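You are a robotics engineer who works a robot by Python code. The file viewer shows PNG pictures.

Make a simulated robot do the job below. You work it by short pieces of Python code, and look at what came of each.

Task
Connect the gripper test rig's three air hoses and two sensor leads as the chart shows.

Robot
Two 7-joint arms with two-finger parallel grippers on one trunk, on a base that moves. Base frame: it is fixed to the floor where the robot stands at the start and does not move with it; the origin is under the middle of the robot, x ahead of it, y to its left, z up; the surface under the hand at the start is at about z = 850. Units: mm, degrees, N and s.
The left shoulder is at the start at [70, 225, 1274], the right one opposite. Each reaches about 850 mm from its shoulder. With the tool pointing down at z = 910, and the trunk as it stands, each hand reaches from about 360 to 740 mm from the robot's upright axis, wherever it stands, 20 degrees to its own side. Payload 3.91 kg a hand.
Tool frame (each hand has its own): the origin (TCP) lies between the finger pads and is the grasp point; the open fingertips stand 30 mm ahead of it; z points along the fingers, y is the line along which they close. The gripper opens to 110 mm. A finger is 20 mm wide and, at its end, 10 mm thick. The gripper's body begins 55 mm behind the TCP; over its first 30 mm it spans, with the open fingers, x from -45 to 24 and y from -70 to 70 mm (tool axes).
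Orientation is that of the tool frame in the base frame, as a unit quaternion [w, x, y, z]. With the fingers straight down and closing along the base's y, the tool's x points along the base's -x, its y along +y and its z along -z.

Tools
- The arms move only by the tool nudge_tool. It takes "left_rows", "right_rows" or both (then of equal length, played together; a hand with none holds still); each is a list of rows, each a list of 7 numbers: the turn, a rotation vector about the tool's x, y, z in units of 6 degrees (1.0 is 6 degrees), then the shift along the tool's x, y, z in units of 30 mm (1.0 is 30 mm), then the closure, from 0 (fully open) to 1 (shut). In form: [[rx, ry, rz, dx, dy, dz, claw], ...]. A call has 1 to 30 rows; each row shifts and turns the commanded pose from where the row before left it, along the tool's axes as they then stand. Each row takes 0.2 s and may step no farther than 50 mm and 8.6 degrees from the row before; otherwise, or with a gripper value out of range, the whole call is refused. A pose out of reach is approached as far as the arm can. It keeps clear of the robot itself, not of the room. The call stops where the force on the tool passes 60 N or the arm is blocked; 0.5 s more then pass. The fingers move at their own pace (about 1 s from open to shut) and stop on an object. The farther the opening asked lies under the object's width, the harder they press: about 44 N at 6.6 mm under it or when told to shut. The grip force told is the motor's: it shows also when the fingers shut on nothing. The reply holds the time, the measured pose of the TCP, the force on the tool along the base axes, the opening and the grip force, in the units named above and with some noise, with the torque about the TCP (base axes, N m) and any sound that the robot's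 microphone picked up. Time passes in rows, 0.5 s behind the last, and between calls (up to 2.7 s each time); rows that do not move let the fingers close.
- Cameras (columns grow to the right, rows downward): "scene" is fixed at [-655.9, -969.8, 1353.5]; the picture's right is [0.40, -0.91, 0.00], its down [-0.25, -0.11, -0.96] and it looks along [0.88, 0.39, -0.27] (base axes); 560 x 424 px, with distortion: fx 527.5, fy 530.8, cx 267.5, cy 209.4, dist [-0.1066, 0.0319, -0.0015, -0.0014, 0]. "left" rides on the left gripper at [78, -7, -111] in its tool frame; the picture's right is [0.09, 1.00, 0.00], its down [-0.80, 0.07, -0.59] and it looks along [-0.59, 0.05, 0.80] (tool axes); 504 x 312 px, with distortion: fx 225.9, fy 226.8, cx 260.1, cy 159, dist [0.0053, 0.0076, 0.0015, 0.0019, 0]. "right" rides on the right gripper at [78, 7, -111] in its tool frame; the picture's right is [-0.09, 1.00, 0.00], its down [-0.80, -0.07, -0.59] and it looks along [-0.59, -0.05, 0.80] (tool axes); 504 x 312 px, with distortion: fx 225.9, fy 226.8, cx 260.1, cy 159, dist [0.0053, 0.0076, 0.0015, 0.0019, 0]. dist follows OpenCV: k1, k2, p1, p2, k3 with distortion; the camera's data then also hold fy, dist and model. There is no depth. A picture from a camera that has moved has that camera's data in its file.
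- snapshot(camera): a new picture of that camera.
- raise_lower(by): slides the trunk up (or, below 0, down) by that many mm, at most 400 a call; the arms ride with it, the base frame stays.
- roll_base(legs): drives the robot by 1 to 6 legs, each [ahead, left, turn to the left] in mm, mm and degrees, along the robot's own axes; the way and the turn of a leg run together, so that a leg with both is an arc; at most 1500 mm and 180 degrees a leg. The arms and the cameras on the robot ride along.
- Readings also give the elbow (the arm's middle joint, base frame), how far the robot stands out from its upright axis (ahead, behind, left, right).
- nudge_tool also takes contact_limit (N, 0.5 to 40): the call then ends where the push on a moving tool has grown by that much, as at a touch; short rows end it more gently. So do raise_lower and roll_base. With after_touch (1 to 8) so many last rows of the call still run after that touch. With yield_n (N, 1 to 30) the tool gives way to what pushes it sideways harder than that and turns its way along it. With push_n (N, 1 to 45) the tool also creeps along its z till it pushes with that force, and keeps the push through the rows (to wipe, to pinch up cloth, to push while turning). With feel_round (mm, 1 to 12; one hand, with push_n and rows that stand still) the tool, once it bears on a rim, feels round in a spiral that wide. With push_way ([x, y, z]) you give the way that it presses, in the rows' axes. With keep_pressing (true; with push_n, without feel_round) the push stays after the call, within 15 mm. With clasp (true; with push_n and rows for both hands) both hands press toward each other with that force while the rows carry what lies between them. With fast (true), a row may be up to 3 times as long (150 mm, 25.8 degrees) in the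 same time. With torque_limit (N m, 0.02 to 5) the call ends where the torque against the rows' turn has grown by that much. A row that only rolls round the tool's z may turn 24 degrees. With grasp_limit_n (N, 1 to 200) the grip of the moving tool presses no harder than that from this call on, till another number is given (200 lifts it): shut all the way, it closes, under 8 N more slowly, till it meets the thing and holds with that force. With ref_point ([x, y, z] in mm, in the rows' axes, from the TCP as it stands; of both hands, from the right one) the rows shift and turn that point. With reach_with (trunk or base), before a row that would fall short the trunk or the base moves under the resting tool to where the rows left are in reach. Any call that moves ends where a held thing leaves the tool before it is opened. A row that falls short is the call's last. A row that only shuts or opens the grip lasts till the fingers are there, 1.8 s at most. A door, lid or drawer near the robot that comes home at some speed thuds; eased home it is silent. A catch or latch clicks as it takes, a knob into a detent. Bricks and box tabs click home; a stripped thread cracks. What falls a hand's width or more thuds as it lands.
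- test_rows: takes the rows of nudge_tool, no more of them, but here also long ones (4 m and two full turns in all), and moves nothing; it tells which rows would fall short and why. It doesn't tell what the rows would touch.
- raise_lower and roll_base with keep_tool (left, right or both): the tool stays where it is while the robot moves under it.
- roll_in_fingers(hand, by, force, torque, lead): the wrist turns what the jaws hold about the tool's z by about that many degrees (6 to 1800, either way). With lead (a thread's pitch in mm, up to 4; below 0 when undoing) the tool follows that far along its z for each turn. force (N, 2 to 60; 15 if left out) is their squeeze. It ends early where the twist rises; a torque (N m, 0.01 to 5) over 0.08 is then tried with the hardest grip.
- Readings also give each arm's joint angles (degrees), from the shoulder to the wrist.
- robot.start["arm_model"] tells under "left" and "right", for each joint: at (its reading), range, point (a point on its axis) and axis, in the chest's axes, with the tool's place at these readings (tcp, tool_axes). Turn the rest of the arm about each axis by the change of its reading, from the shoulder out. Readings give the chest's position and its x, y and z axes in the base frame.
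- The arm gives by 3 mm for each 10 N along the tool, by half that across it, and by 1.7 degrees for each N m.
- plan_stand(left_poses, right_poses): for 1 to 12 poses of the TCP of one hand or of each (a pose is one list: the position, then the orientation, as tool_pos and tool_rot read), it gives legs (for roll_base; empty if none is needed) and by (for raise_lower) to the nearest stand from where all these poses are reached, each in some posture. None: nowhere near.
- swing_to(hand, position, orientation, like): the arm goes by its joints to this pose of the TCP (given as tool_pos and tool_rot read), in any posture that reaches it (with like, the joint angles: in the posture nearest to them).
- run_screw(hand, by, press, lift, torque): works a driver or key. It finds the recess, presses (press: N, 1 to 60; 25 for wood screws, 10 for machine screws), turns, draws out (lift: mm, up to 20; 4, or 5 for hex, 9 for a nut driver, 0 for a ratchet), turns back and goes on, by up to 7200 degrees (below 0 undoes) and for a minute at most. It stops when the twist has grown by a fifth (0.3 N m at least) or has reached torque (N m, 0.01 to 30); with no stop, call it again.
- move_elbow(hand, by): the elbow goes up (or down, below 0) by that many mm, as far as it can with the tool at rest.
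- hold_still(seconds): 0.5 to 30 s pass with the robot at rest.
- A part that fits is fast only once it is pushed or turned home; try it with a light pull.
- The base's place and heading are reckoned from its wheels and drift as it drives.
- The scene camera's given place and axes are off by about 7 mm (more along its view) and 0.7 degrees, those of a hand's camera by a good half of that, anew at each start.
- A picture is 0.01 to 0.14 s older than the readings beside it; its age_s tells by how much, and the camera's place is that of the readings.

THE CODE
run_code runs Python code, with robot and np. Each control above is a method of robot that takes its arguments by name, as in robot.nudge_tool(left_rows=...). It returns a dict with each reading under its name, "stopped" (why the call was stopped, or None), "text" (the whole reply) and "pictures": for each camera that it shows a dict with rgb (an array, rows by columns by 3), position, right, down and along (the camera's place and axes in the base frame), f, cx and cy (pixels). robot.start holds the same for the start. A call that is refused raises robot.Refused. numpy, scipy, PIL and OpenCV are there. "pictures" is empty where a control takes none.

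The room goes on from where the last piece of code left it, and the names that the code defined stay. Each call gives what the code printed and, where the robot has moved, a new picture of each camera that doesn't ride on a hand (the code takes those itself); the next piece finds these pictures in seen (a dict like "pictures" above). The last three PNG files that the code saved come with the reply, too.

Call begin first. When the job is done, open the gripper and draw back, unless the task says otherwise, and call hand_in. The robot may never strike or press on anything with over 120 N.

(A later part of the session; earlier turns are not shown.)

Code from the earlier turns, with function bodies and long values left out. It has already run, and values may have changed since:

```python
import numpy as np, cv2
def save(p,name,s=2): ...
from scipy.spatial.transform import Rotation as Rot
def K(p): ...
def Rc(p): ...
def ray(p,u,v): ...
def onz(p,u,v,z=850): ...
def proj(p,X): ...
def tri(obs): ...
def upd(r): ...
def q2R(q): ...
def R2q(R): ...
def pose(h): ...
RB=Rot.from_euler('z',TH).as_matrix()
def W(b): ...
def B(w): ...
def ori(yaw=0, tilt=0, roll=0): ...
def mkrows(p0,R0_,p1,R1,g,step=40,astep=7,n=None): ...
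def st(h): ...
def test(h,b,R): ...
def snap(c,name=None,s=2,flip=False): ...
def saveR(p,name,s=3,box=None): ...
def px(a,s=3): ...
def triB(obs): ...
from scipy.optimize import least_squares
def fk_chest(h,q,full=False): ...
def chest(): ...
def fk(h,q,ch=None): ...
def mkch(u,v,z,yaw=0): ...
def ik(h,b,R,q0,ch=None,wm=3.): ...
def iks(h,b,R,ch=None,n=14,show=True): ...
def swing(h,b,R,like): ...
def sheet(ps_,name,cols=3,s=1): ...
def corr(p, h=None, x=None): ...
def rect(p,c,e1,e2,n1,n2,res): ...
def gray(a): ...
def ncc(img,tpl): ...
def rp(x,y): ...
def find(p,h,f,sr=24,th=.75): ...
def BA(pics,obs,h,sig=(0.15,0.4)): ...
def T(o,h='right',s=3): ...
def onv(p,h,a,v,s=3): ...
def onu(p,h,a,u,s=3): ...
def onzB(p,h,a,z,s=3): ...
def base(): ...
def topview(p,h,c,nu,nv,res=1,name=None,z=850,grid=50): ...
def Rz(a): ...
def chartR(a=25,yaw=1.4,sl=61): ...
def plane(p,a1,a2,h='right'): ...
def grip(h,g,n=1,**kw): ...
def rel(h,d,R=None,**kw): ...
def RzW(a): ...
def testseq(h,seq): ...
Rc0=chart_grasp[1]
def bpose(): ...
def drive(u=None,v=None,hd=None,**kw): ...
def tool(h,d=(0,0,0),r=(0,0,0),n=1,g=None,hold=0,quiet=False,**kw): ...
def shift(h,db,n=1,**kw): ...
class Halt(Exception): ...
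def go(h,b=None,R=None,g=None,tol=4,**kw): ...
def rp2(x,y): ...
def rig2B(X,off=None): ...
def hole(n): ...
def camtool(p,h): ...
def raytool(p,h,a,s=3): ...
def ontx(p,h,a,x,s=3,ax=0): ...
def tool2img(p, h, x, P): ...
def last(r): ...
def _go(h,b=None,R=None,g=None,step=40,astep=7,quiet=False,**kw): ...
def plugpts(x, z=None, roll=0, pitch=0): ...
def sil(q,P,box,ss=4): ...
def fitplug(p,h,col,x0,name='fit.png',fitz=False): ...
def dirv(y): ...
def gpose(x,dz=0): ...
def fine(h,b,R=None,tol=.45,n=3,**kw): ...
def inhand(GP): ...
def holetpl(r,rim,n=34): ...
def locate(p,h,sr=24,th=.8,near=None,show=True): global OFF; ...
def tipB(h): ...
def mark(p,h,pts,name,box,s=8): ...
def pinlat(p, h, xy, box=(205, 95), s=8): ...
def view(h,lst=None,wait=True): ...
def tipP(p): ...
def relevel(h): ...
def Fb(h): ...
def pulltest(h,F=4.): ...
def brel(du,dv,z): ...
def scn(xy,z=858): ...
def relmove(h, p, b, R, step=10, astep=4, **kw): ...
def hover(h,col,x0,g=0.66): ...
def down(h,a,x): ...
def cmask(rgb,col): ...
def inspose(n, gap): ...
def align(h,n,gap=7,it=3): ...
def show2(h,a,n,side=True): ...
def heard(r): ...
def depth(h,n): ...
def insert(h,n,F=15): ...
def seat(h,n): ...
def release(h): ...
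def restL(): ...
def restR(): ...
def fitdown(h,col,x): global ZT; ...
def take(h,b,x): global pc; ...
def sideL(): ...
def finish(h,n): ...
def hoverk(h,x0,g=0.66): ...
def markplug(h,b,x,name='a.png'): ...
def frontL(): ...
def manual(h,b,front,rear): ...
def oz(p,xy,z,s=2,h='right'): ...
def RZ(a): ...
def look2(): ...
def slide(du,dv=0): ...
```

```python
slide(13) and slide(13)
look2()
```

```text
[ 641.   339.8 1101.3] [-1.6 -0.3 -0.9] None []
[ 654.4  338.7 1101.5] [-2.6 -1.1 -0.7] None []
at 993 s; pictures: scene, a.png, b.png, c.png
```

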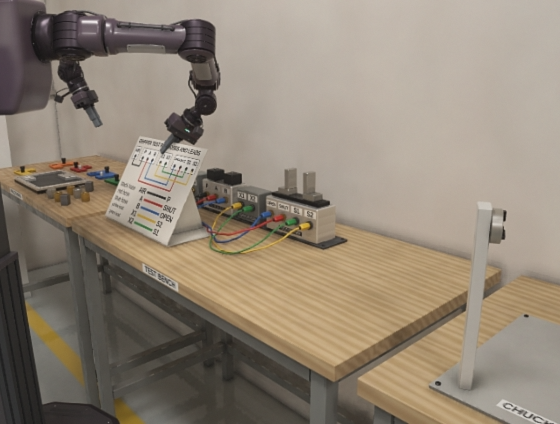

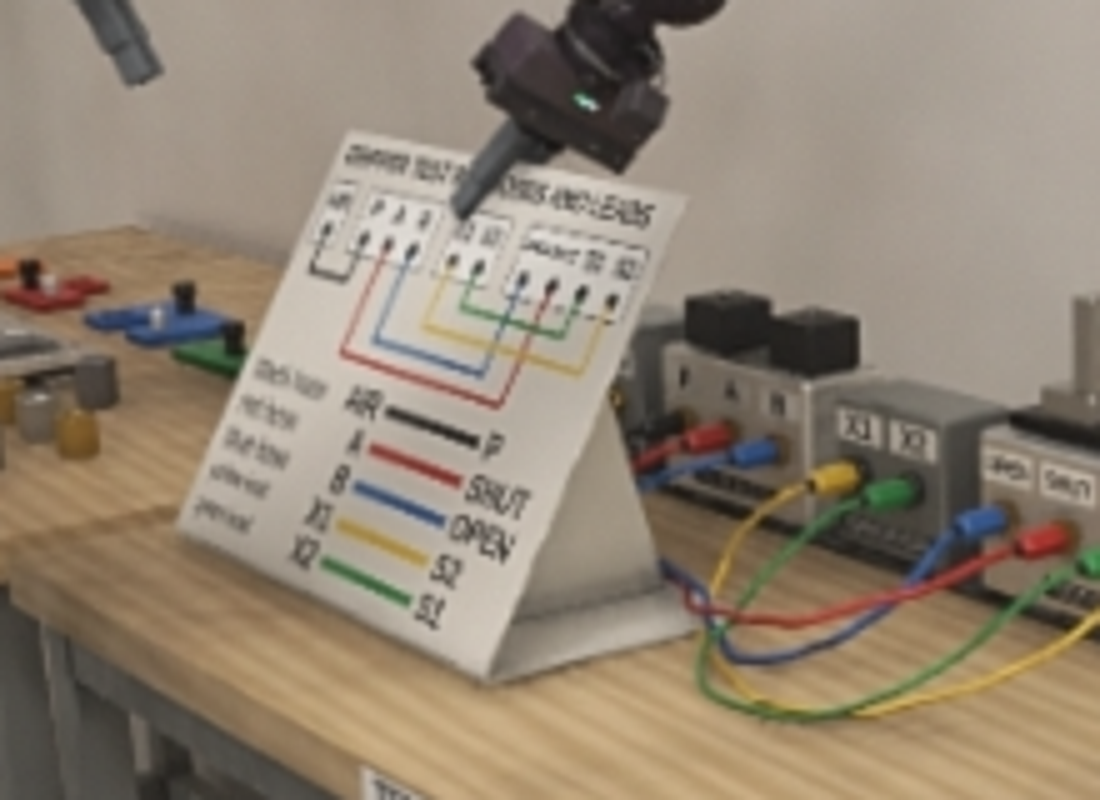

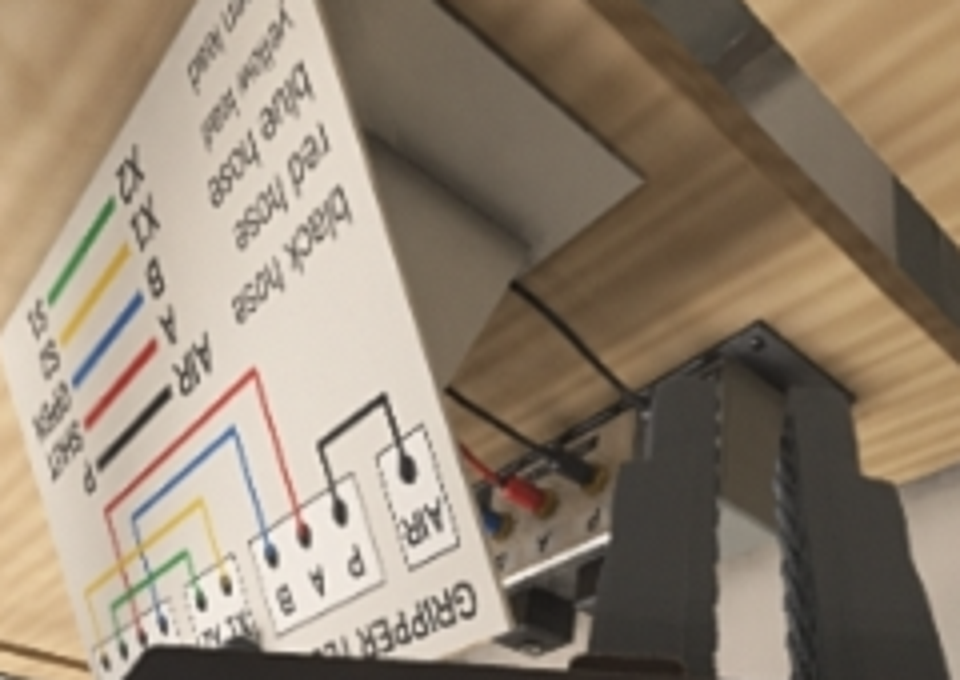

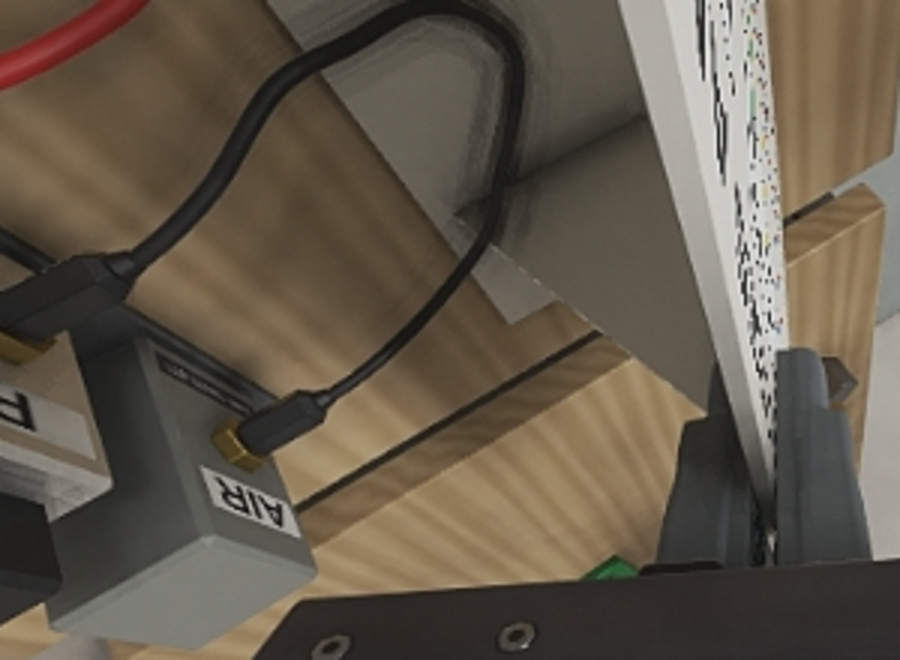

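```python
def cpts(x):
    # chart corners; x = u,v of foot centre, yaw, pitch
    P=np.array([[48,210,261],[48,-210,261],[-95,210,1.5],[-95,-210,1.5],[95,-210,1.5]],float)
    pit=x[3] if len(x)>3 else 0
    return (Rz(x[2])@Rot.from_euler('y',pit,degrees=True).as_matrix()@P.T).T+[x[0],x[1],850]
def c5(a): return np.array(px(a,5))+[70,110]
U0=np.array([c5(a) for a in [(400,127),(771,188),(243,528),(590,668),(833,598)]])
U1=np.array([c5(a) for a in [(350,130),(692,196),(178,528),(487,683)]])
sc=seen['scene']
def fitc(U,x0,bias=0):
    n=len(U); s=least_squares(lambda x:(proj(sc,cpts(x)[:n]@RB.T)+(bias[:n] if np.ndim(bias) else 0)-U).ravel(),x0); return s.x,s.fun.reshape(-1,2)
x0,res0=fitc(U0,[664,302,0]); print(x0,res0)
print(fitc(U1,[620,310,0],-res0)); print(fitc(U1,[620,310,0,0],-res0))
print(np.round(Rot.from_matrix(RB.T@pose('right')[1]@Rc0.T@RB).as_rotvec(degrees=True),1))
```

```text
[665.7 271.    1.1] [[-0.4 -1.7]
 [ 0.3  0.1]
 [-0.9 -1.9]
 [-0.9  0.5]
 [ 1.8  0.5]]
(array([620.3, 282.6,  -1.4]), array([[-0.6,  0.1],
       [-1.6,  0.1],
       [ 1.3,  1. ],
       [ 1.1, -0.1]]))
(array([616.1, 281.8,  -1.2,   1.6]), array([[ 0.2,  0.5],
       [-0.3,  0.5],
       [ 0. ,  0.5],
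       [ 0.2, -0.7]]))
[ 0.1  0.7 -0.3]
at 993 s; pictures: none, as the robot has not moved
```

```python
slide(10,-1) and slide(10,-1) and slide(10,-1)
look2()
```

```text
[ 662.4  337.2 1101.4] [-2.5  0.3 -0.4] None []
[ 673.   337.  1103.5] [-2.7 -0.9 -0.3] None []
[ 683.5  337.1 1102.9] [-1.6 -0.1 -1.2] None []
at 999 s; pictures: scene, a.png, b.png, c.png
```

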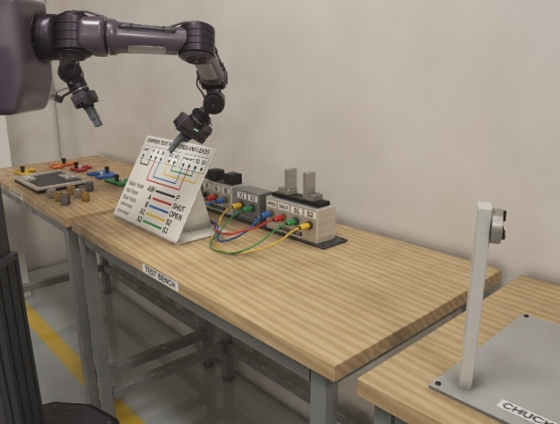

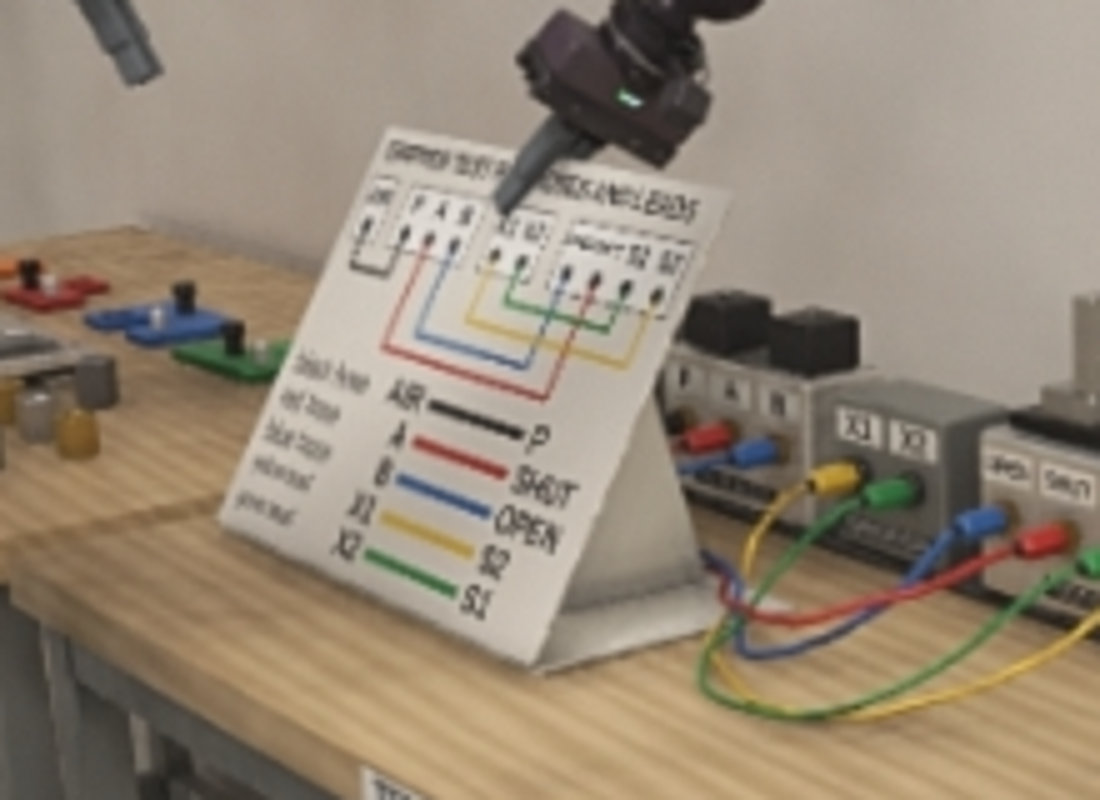

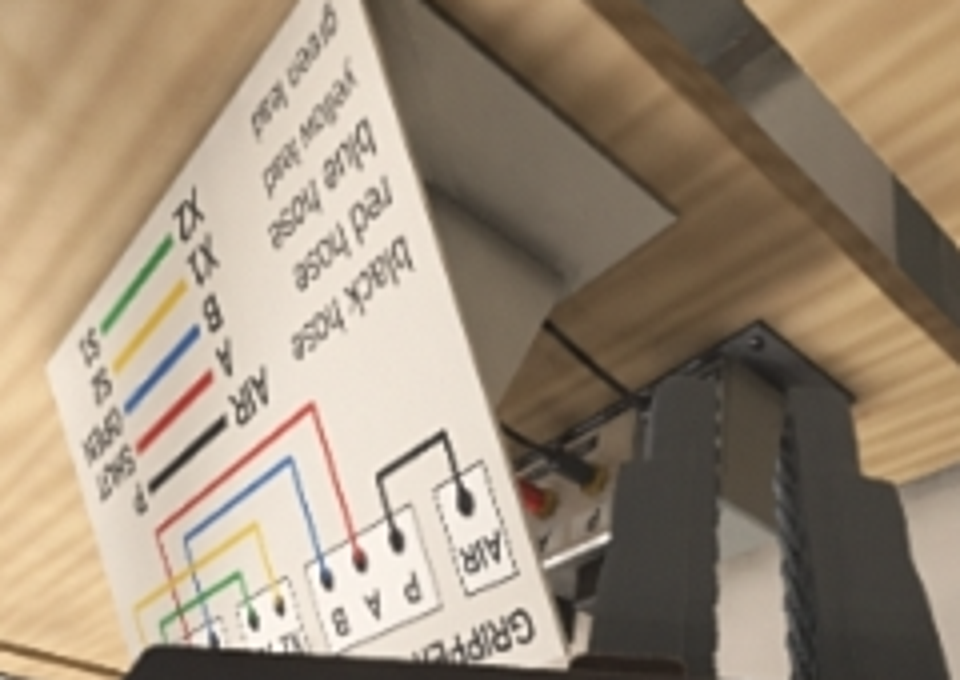

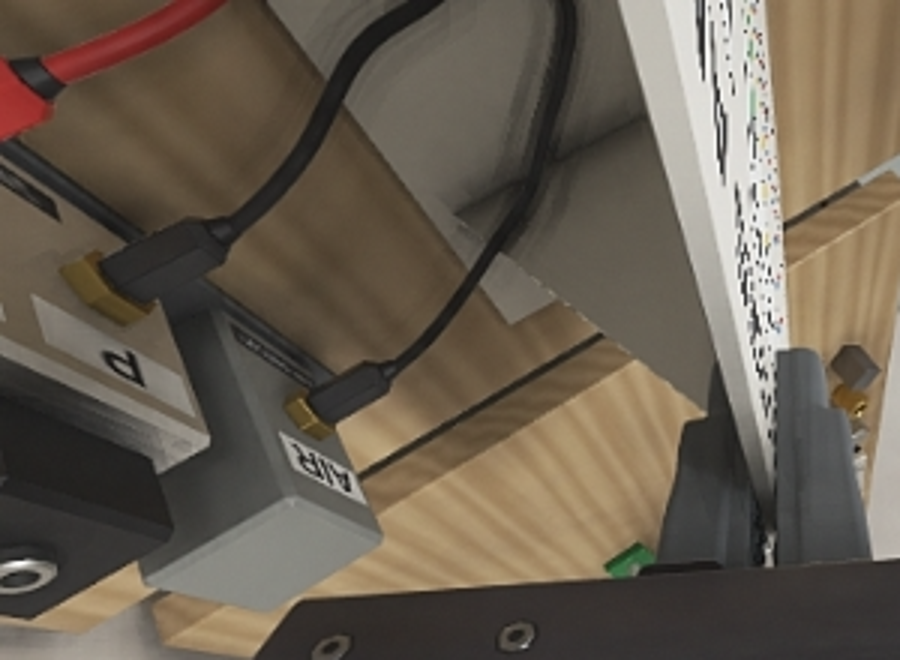

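```python
U2=np.array([c5(a) for a in [(389,125),(736,189),(218,520),(534,669)]])
print(x0,fitc(U2,[620,310,0,0],-res0)[0])
slide(4)
shift('right',[-5,0,0],n=3,hold=4,quiet=True); print(B(pose('right')[0]),Fb('right'))
grip('right',0.9,8); 
saveR(snap('scene'),'b.png',5,(70,110,290,270))
grip('right',0.65,6)
upd(robot.hold_still(seconds=1.5))
saveR(snap('scene'),'a.png',5,(70,110,290,270)); saveR(view('right'),'c.png',2)
```

```text
[665.7 271.    1.1] [647.5 283.8  -1.    1.7]
[ 687.6  336.2 1101.6] [-2.7 -0.4 -0.5] None []
[ 683.3  335.7 1103.2] [-1.3 -0.2 -1.5]
right B [ 683.1  335.8 1103. ] z [-0.447, 0.513, -0.733] y [-0.861, -0.026, 0.507] F [-0.2  0.9 -0.3] w 11.5 gf 0.0 J [76.9, 77.7, -96.0, 84.0, -60.6, 41.0, 63.4] elb [ 575.7   20.8 1410.8] stop None
right B [ 683.3  335.3 1102.8] z [-0.446, 0.514, -0.733] y [-0.863, -0.028, 0.505] F [ 0.   0.4 -0.5] w 38.8 gf 0.1 J [76.8, 77.8, -95.9, 84.2, -60.5, 40.7, 63.3] elb [ 575.7   20.8 1410.8] stop None
at 1009 s; pictures: scene, b.png, a.png, c.png
```

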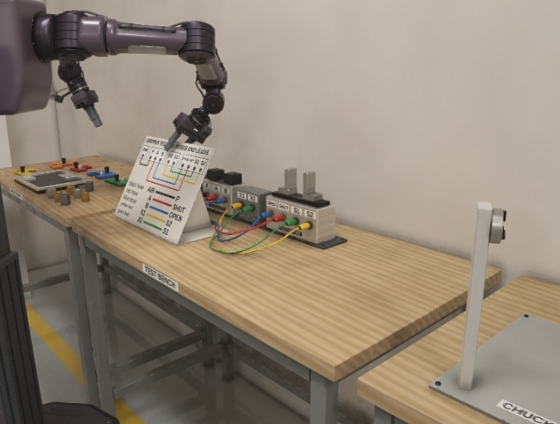

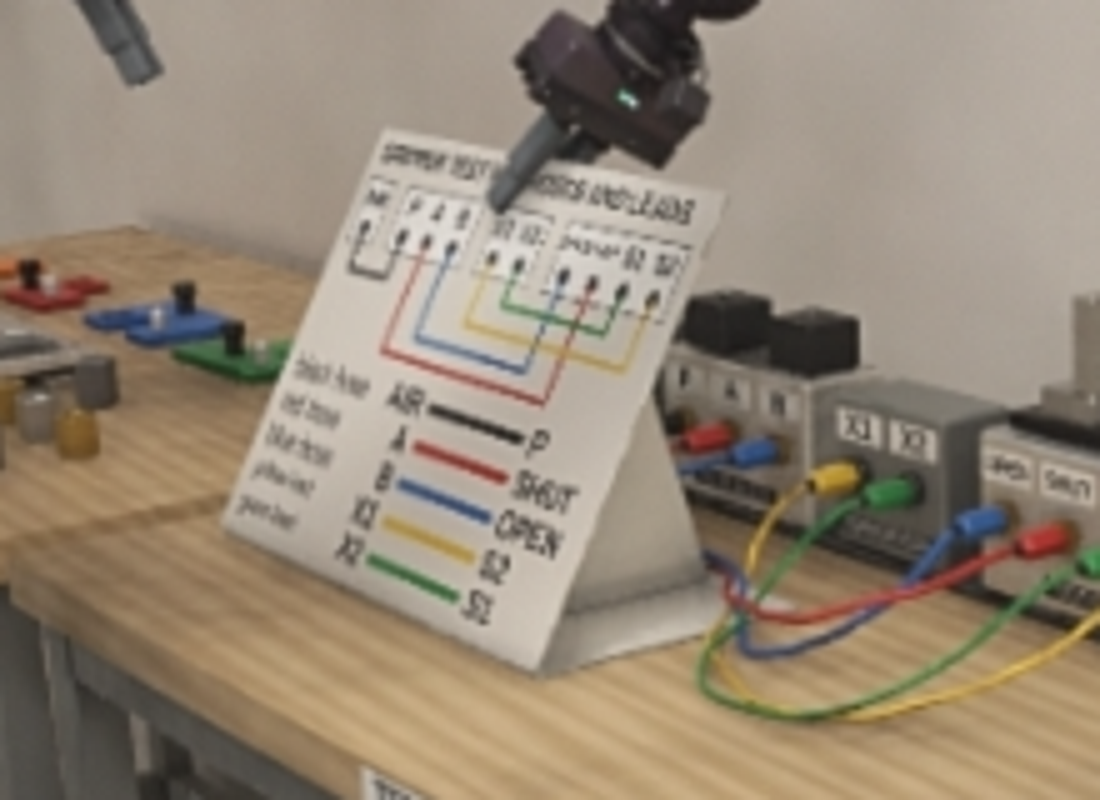

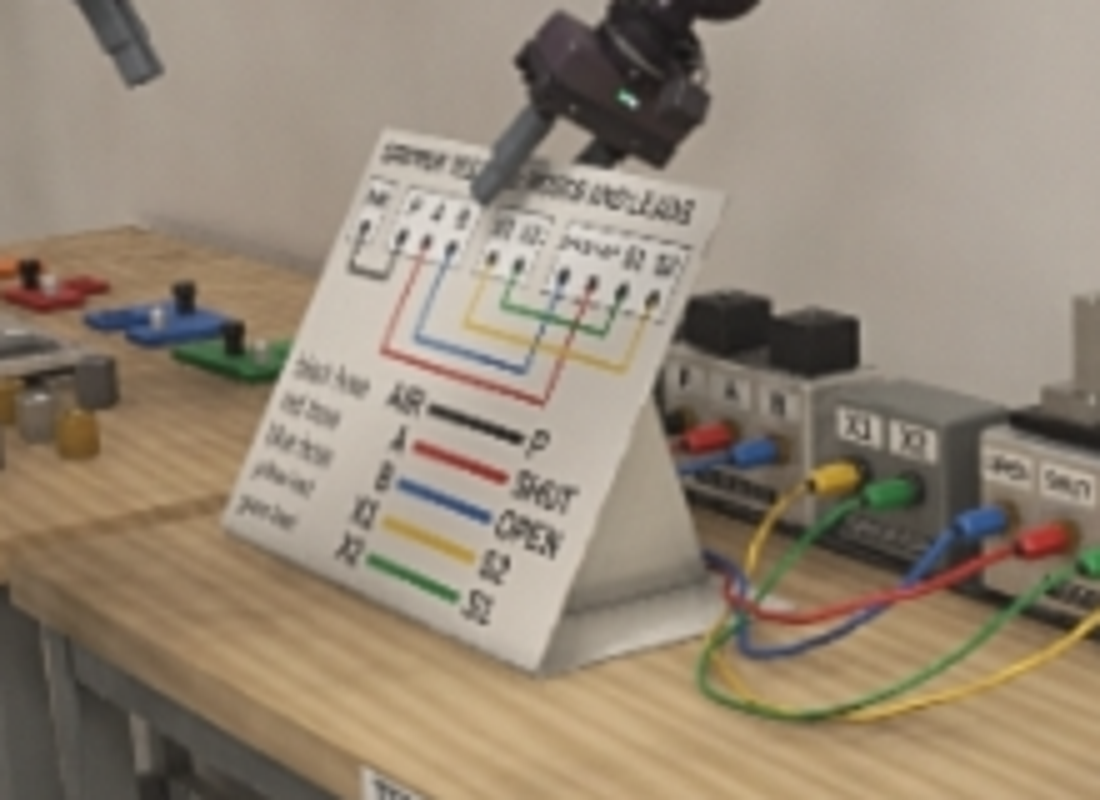

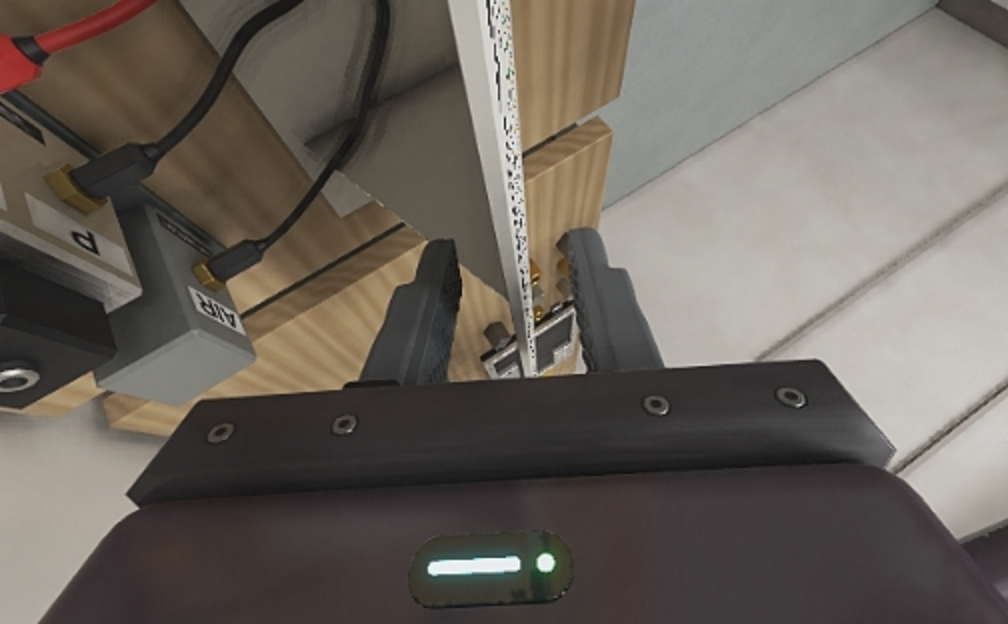

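```python
testseq('right',[(B(pose('right')[0]-85*pose('right')[1][:,2]),pose('right')[1])])
tool('right',[0,0,-85],n=9,contact_limit=4)
r1=view('right'); saveR(r1,'c.png',2)
s1=snap('scene'); saveR(s1,'a.png',5,(70,110,290,270))
U3=np.array([c5(a) for a in [(385,128),(729,193),(221,526),(539,675),(797,606)]])
print(x0,fitc(U3,[620,310,0,0],-res0), fitc(U3,[620,310,0],-res0)[0])
```

```text
2 every row is in reach
right B [ 721.   293.2 1163.9] z [-0.446, 0.514, -0.733] y [-0.863, -0.028, 0.505] F [-0.3 -0.5  1. ] w 38.8 gf 0.2 J [85.8, 79.0, -94.5, 75.2, -79.7, 44.1, 50.1] elb [ 571.5   18.7 1422.9] stop None
[665.7 271.    1.1] (array([646.5, 276.9,  -1.2,   0.2]), array([[-0.1,  0. ],
       [ 0.1, -0.1],
       [ 0.3,  0.3],
       [ 0.1, -0.2],
       [-0.3,  0.2]])) [646.7 276.7  -1.2]
at 1013 s; pictures: scene, c.png, a.png
```

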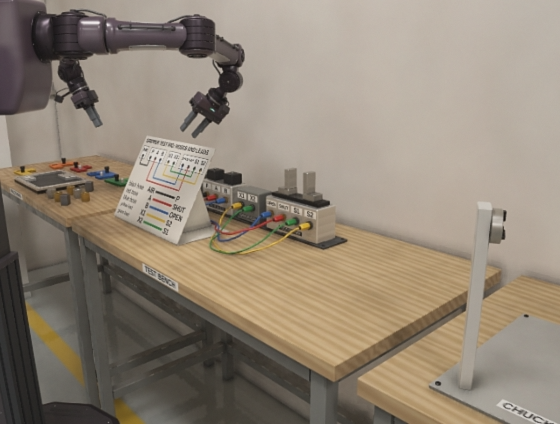

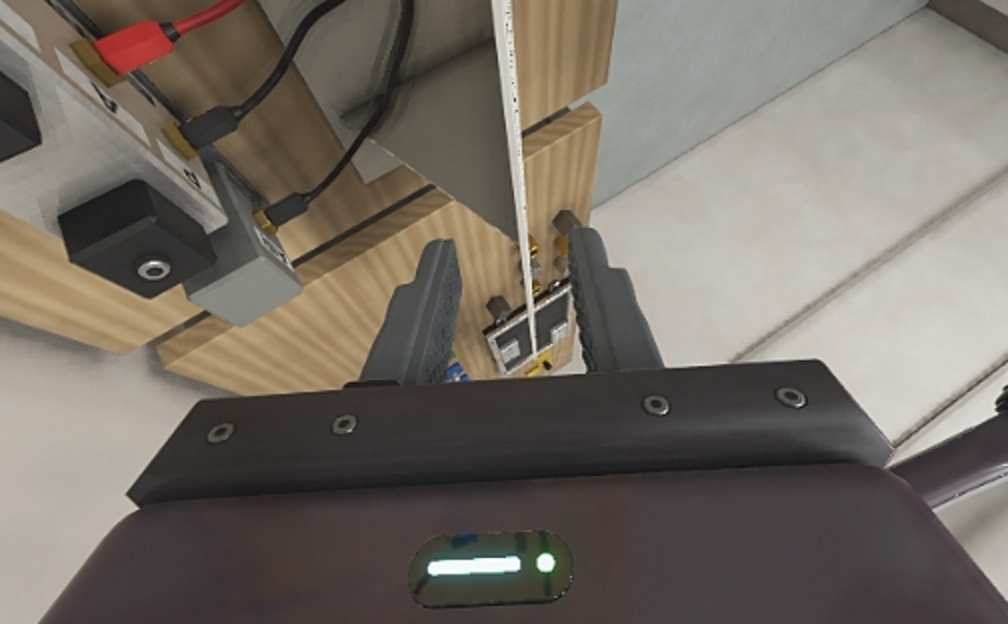

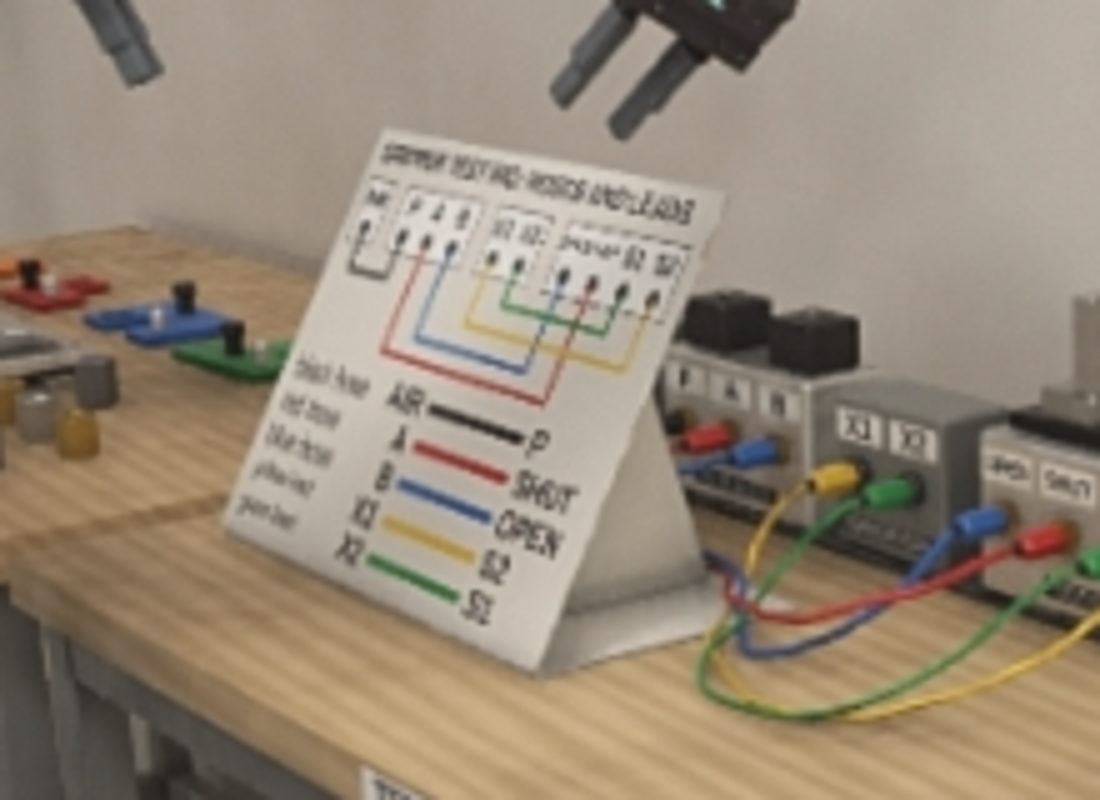

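```python
go('right',[725,285,1195],None,step=15,tol=8)
Ri=ori(88,-12)
seq=[([745,200,1200],ori(88,10,0)),([765,120,1170],Ri),([770,0,1130],Ri)]
testseq('right',seq)
for tl,yw in [(0,88),(0,70),(-10,70),(10,88)]:
    print(tl,yw); testseq('right',[([745,200,1200],ori(yw,10)),([765,60,1160],ori(yw,tl)),([765,-140,1130],ori(yw,tl))])
```

```text
right B [ 723.8  283.5 1195.3] z [-0.446, 0.514, -0.733] y [-0.863, -0.028, 0.505] F [-0.4 -0.5  1.3] w 38.8 gf 0.0 J [92.4, 79.6, -97.8, 74.4, -84.6, 44.5, 48.0] elb [ 575.9   16.1 1439.3] stop None
8 right hand would fall short: row 3, 4, 5, 6, 7, 8 (row 3: joint 3, 5 at its end (1 is at the shoulder); short by 30.0 mm and 12.0 degrees; another posture of the arm reaches the last pose; with reach_with the robot looks for a place from which the rows are in reach)
0 88
10 right hand would fall short: row 3, 4, 5, 6, 7, 8, 9, 10 (row 3: joint 3, 5 at its end (1 is at the shoulder); short by 30.0 mm and 12.0 degrees; another posture of the arm reaches the last pose; with reach_with the robot looks for a place from which the rows are in reach)
0 70
10 every row is in reach
-10 70
10 every row is in reach
10 88
10 right hand would fall short: row 3, 4, 5, 6, 7, 8, 9, 10 (row 3: joint 3, 5 at its end (1 is at the shoulder); short by 30.0 mm and 12.0 degrees; another posture of the arm reaches the last pose; with reach_with the robot looks for a place from which the rows are in reach)
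at 1014 s; pictures: scene
```

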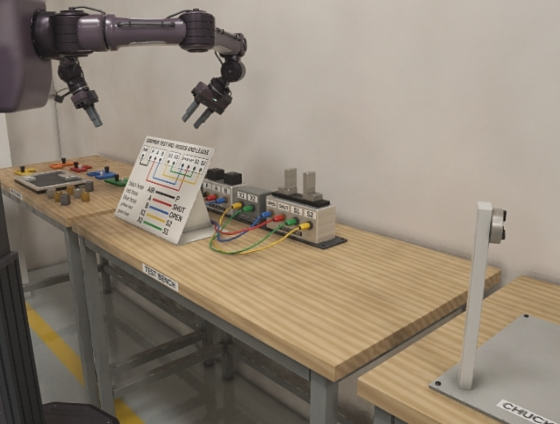

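```python
go('right',[745,200,1200],ori(70,10),g=0.0,step=20,astep=5,tol=10)
go('right',[765,170,1180],ori(70,-5),step=20,astep=5,tol=10); k1=view('right')
go('right',[765,30,1160],ori(70,-10),step=20,astep=5,tol=10); k2=view('right')
go('right',[765,-140,1110],ori(70,-10),step=20,astep=5,tol=10); k3=view('right')
for k_,n_ in ((k1,'a.png'),(k2,'b.png'),(k3,'c.png')): saveR(k_,n_,4,(100,0,380,190))
```

```text
right B [ 745.3  201.6 1198.8] z [0.06, 0.164, -0.985] y [-0.939, 0.344, 0.0] F [0.4 0.2 0.3] w 110.0 gf 0.0 J [92.2, 95.2, -88.6, 99.6, -83.8, 3.6, 71.0] elb [ 523.6  -47.6 1445.2] stop None
right B [ 764.5  170.7 1180.6] z [-0.033, -0.083, -0.996] y [-0.94, 0.341, 0.003] F [-0.5  0.8  0.6] w 110.0 gf 0.1 J [-22.3, 114.2, -1.1, 91.9, -69.0, 20.2, 75.9] elb [ 554.9   22.5 1552. ] stop None
right B [ 765.4   28.9 1161. ] z [-0.057, -0.164, -0.985] y [-0.94, 0.342, -0.003] F [-0.1 -0.2 -0.1] w 110.0 gf 0.0 J [-0.4, 113.6, -33.1, 87.0, -66.6, 20.2, 60.2] elb [ 529.2  -15.1 1548.9] stop None
right B [ 764.6 -139.  1109.5] z [-0.058, -0.16, -0.985] y [-0.94, 0.341, 0.0] F [ 0.  -0.5  0.3] w 110.0 gf 0.0 J [3.5, 109.0, -60.1, 67.7, -49.2, 30.1, 45.2] elb [ 522.8  -32.7 1520. ] stop None
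at 1026 s; pictures: scene, a.png, b.png, c.png
```

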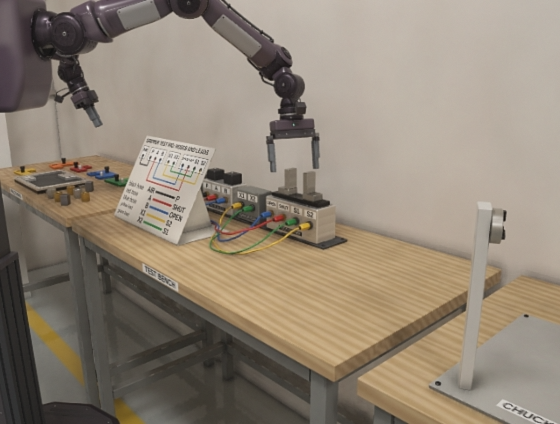

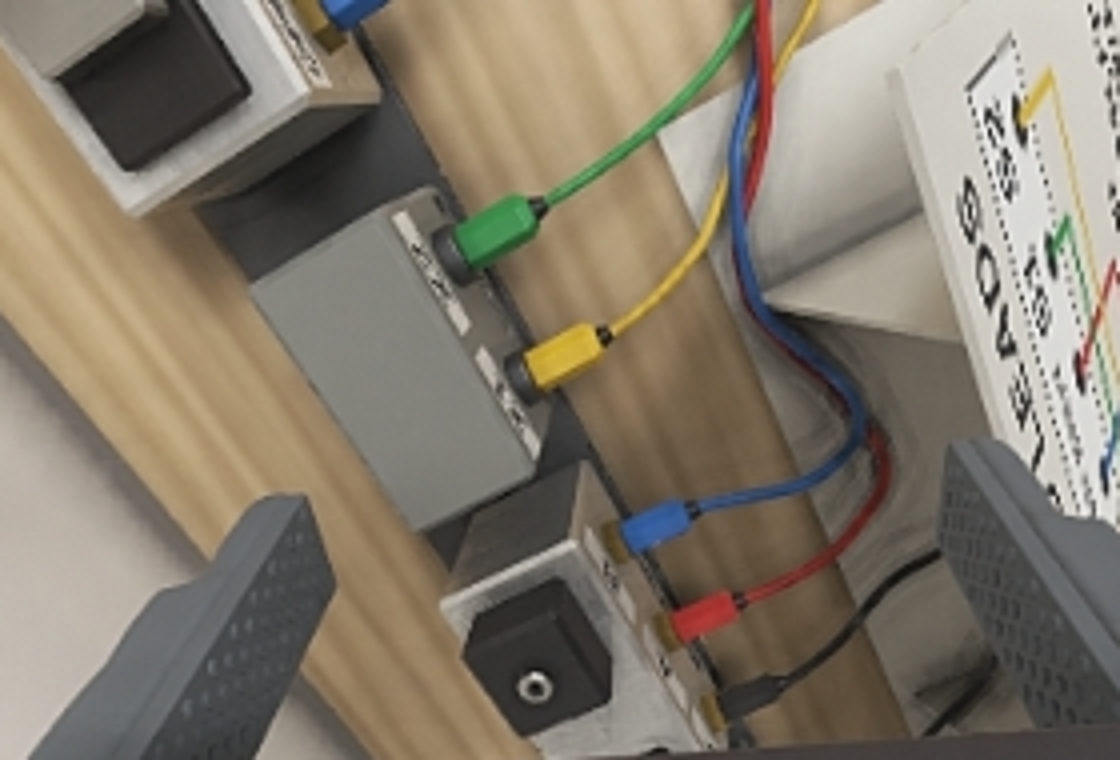

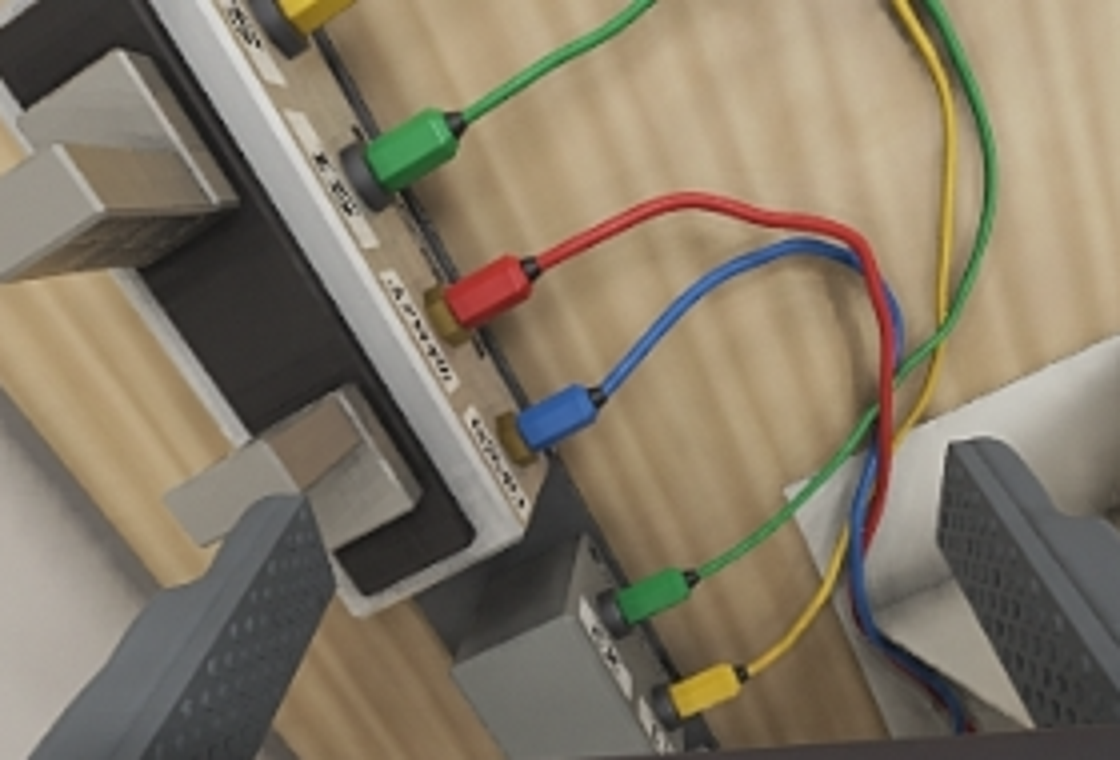

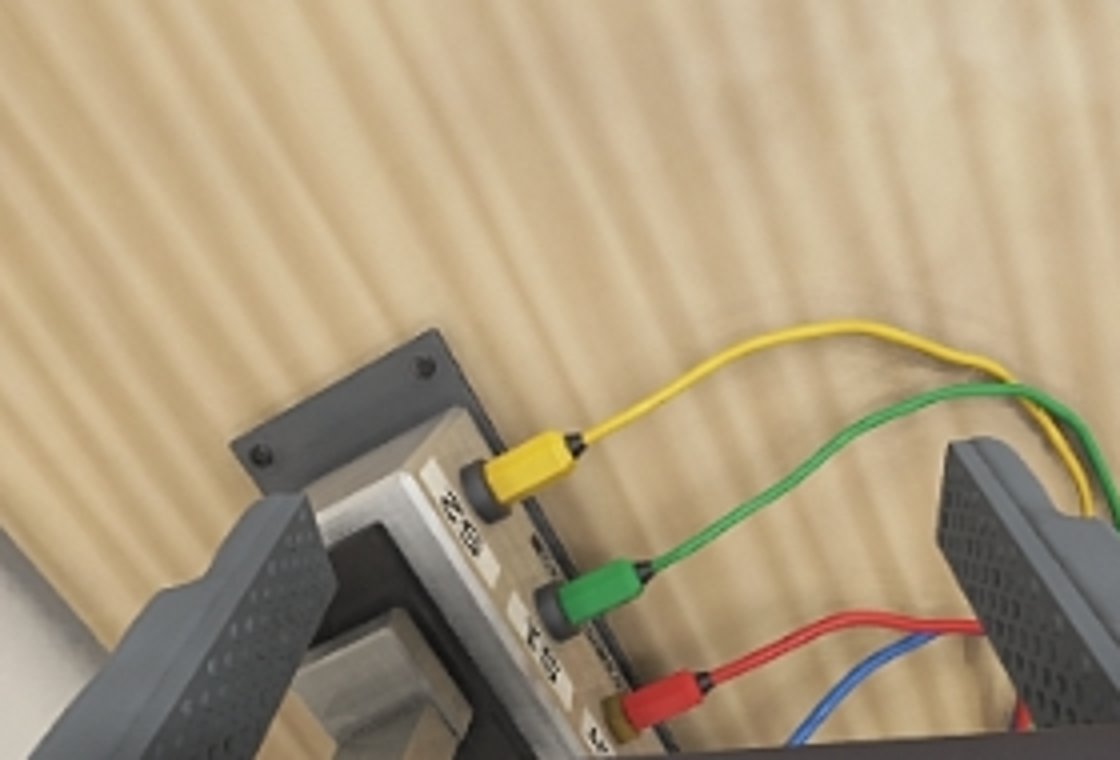

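```python
seq=[([740,-130,1200],ori(65,0)),([600,-90,1240],ori(55,15))]
testseq('right',seq)
for b_,R in seq: go('right',b_,R,g=0.0,step=25,astep=5,tol=15)
wp=[(np.array([520,770,1210]),ori(-30,28)),(np.array([360,775,1240]),ori(0,33))]
testseq('left',wp)
for b_,R in wp: go('left',b_,R,g=0.0,step=25,astep=5,tol=15)
r=upd(robot.hold_still(seconds=8)); print(heard(r))
s2=snap('scene'); saveR(s2,'a.png',4,(90,110,360,280))
d=np.abs(s2['rgb'][150:245,115:320].astype(float)-s1['rgb'][150:245,115:320]).mean(2); print(d.mean(), (d>35).sum())
saveR(robot.start['pictures']['scene'],'b.png',2); saveR(s2,'c.png',2)
```

```text
5 every row is in reach
right B [ 741.6 -129.8 1198.8] z [-0.004, -0.007, -1.0] y [-0.906, 0.423, 0.001] F [1.  1.  0.6] w 110.0 gf 0.1 J [19.1, 124.8, -70.0, 79.2, -48.8, 39.9, 48.7] elb [ 467.1  -44.6 1580.6] stop None
right B [ 599.4  -90.1 1241.2] z [0.151, 0.212, -0.966] y [-0.82, 0.572, -0.003] F [-0.8  0.8  0.1] w 110.0 gf 0.0 J [-35.0, 142.7, -107.6, 109.8, 71.2, 27.5, 105.1] elb [ 539.5  120.7 1622.1] stop None
5 every row is in reach
left B [ 520.1  770.7 1209.4] z [0.407, -0.231, -0.884] y [0.499, 0.867, 0.003] F [-0.7 -0.3 -0.2] w 110.0 gf 0.0 J [92.4, 18.4, -91.0, 55.0, -68.4, 19.0, 54.6] elb [ 131.9  740.1 1440. ] stop None
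left B [ 361.2  774.8 1241.3] z [0.545, 0.0, -0.838] y [0.001, 1.0, 0.001] F [0.1 0.5 0. ] w 110.0 gf 0.2 J [87.7, 58.3, -79.6, 108.0, -65.3, -0.7, 93.4] elb [ -69.8  769.7 1422.6] stop None
[]
6.183020967051776 6
at 1044 s; pictures: scene, a.png, b.png, c.png
```

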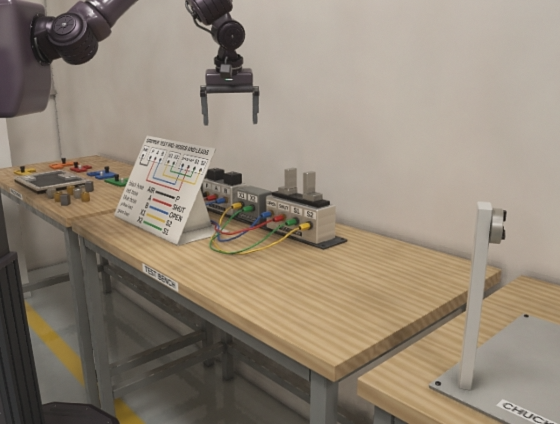

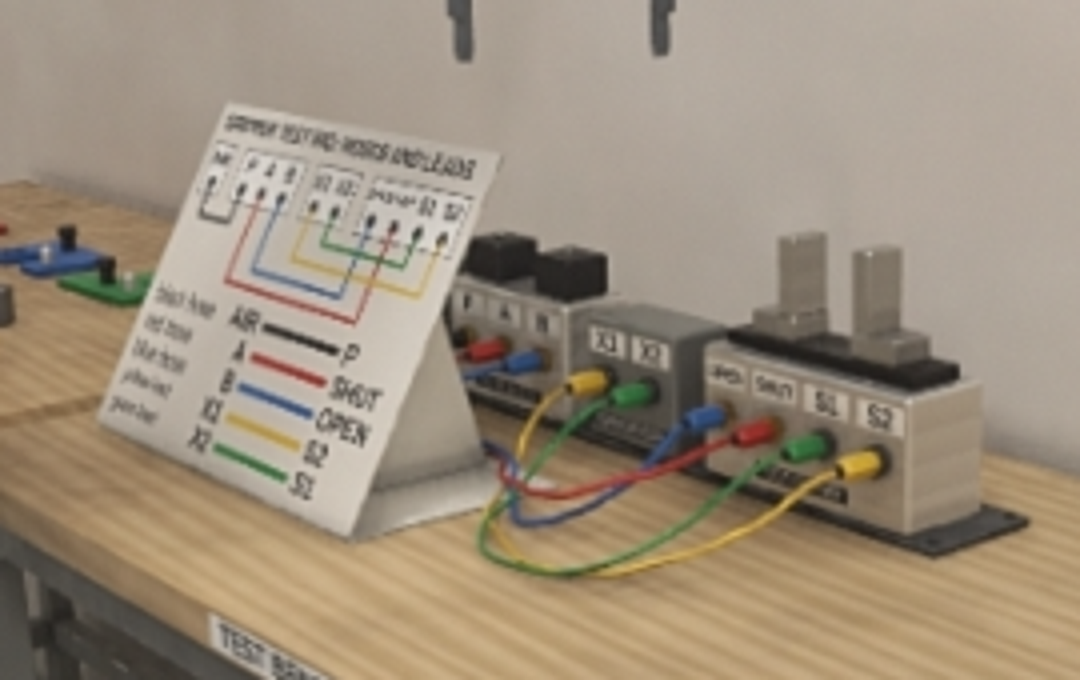

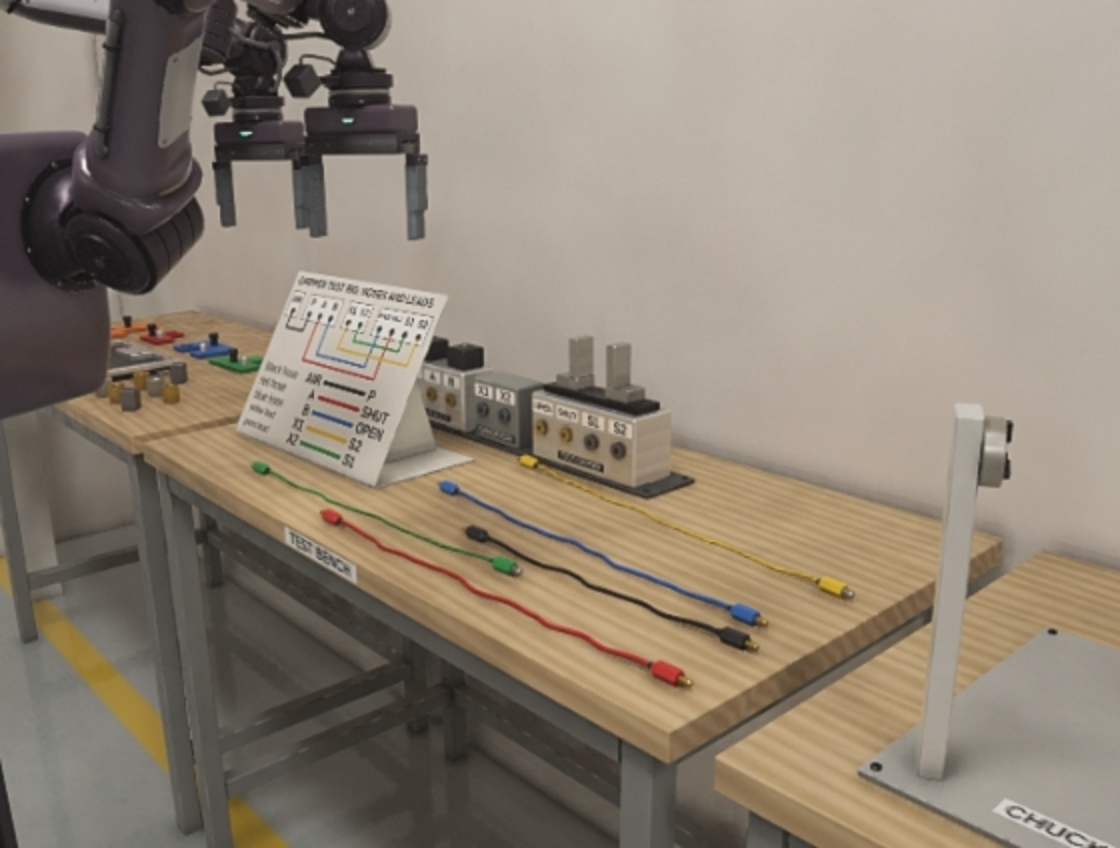

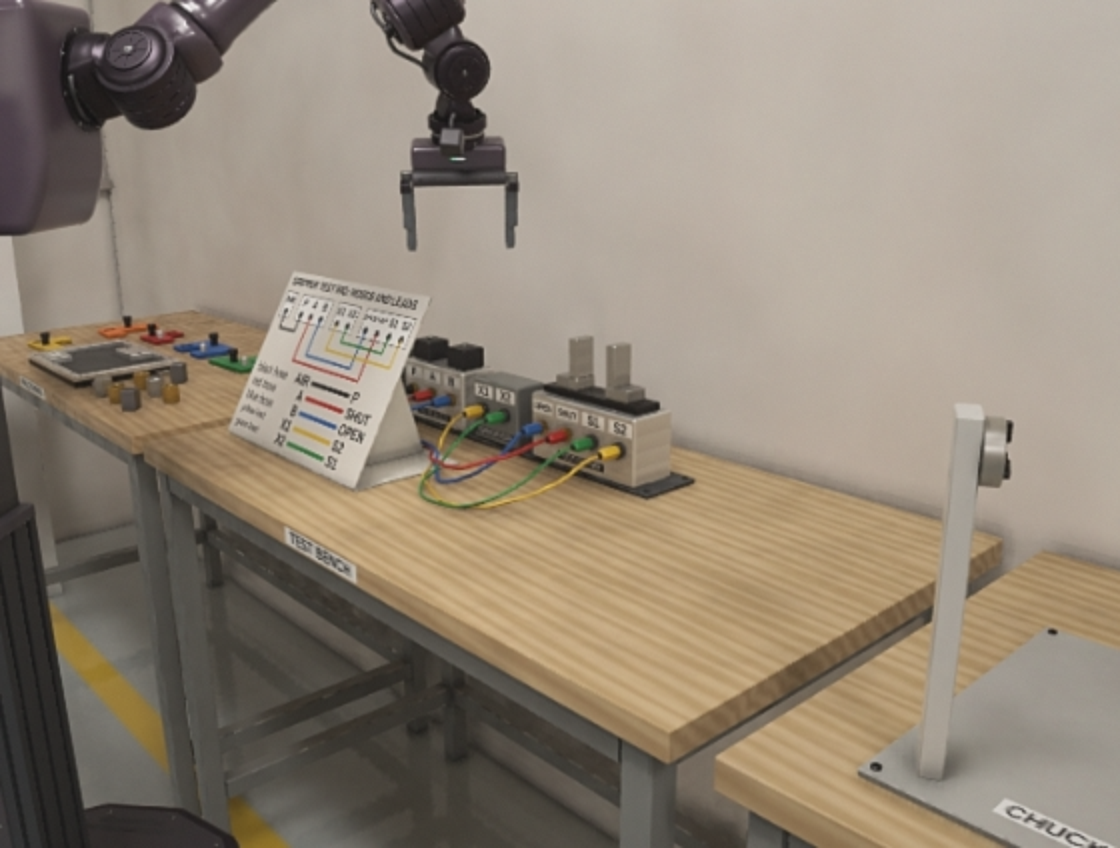

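Request:
hand_in()

```text
Handed in.
```

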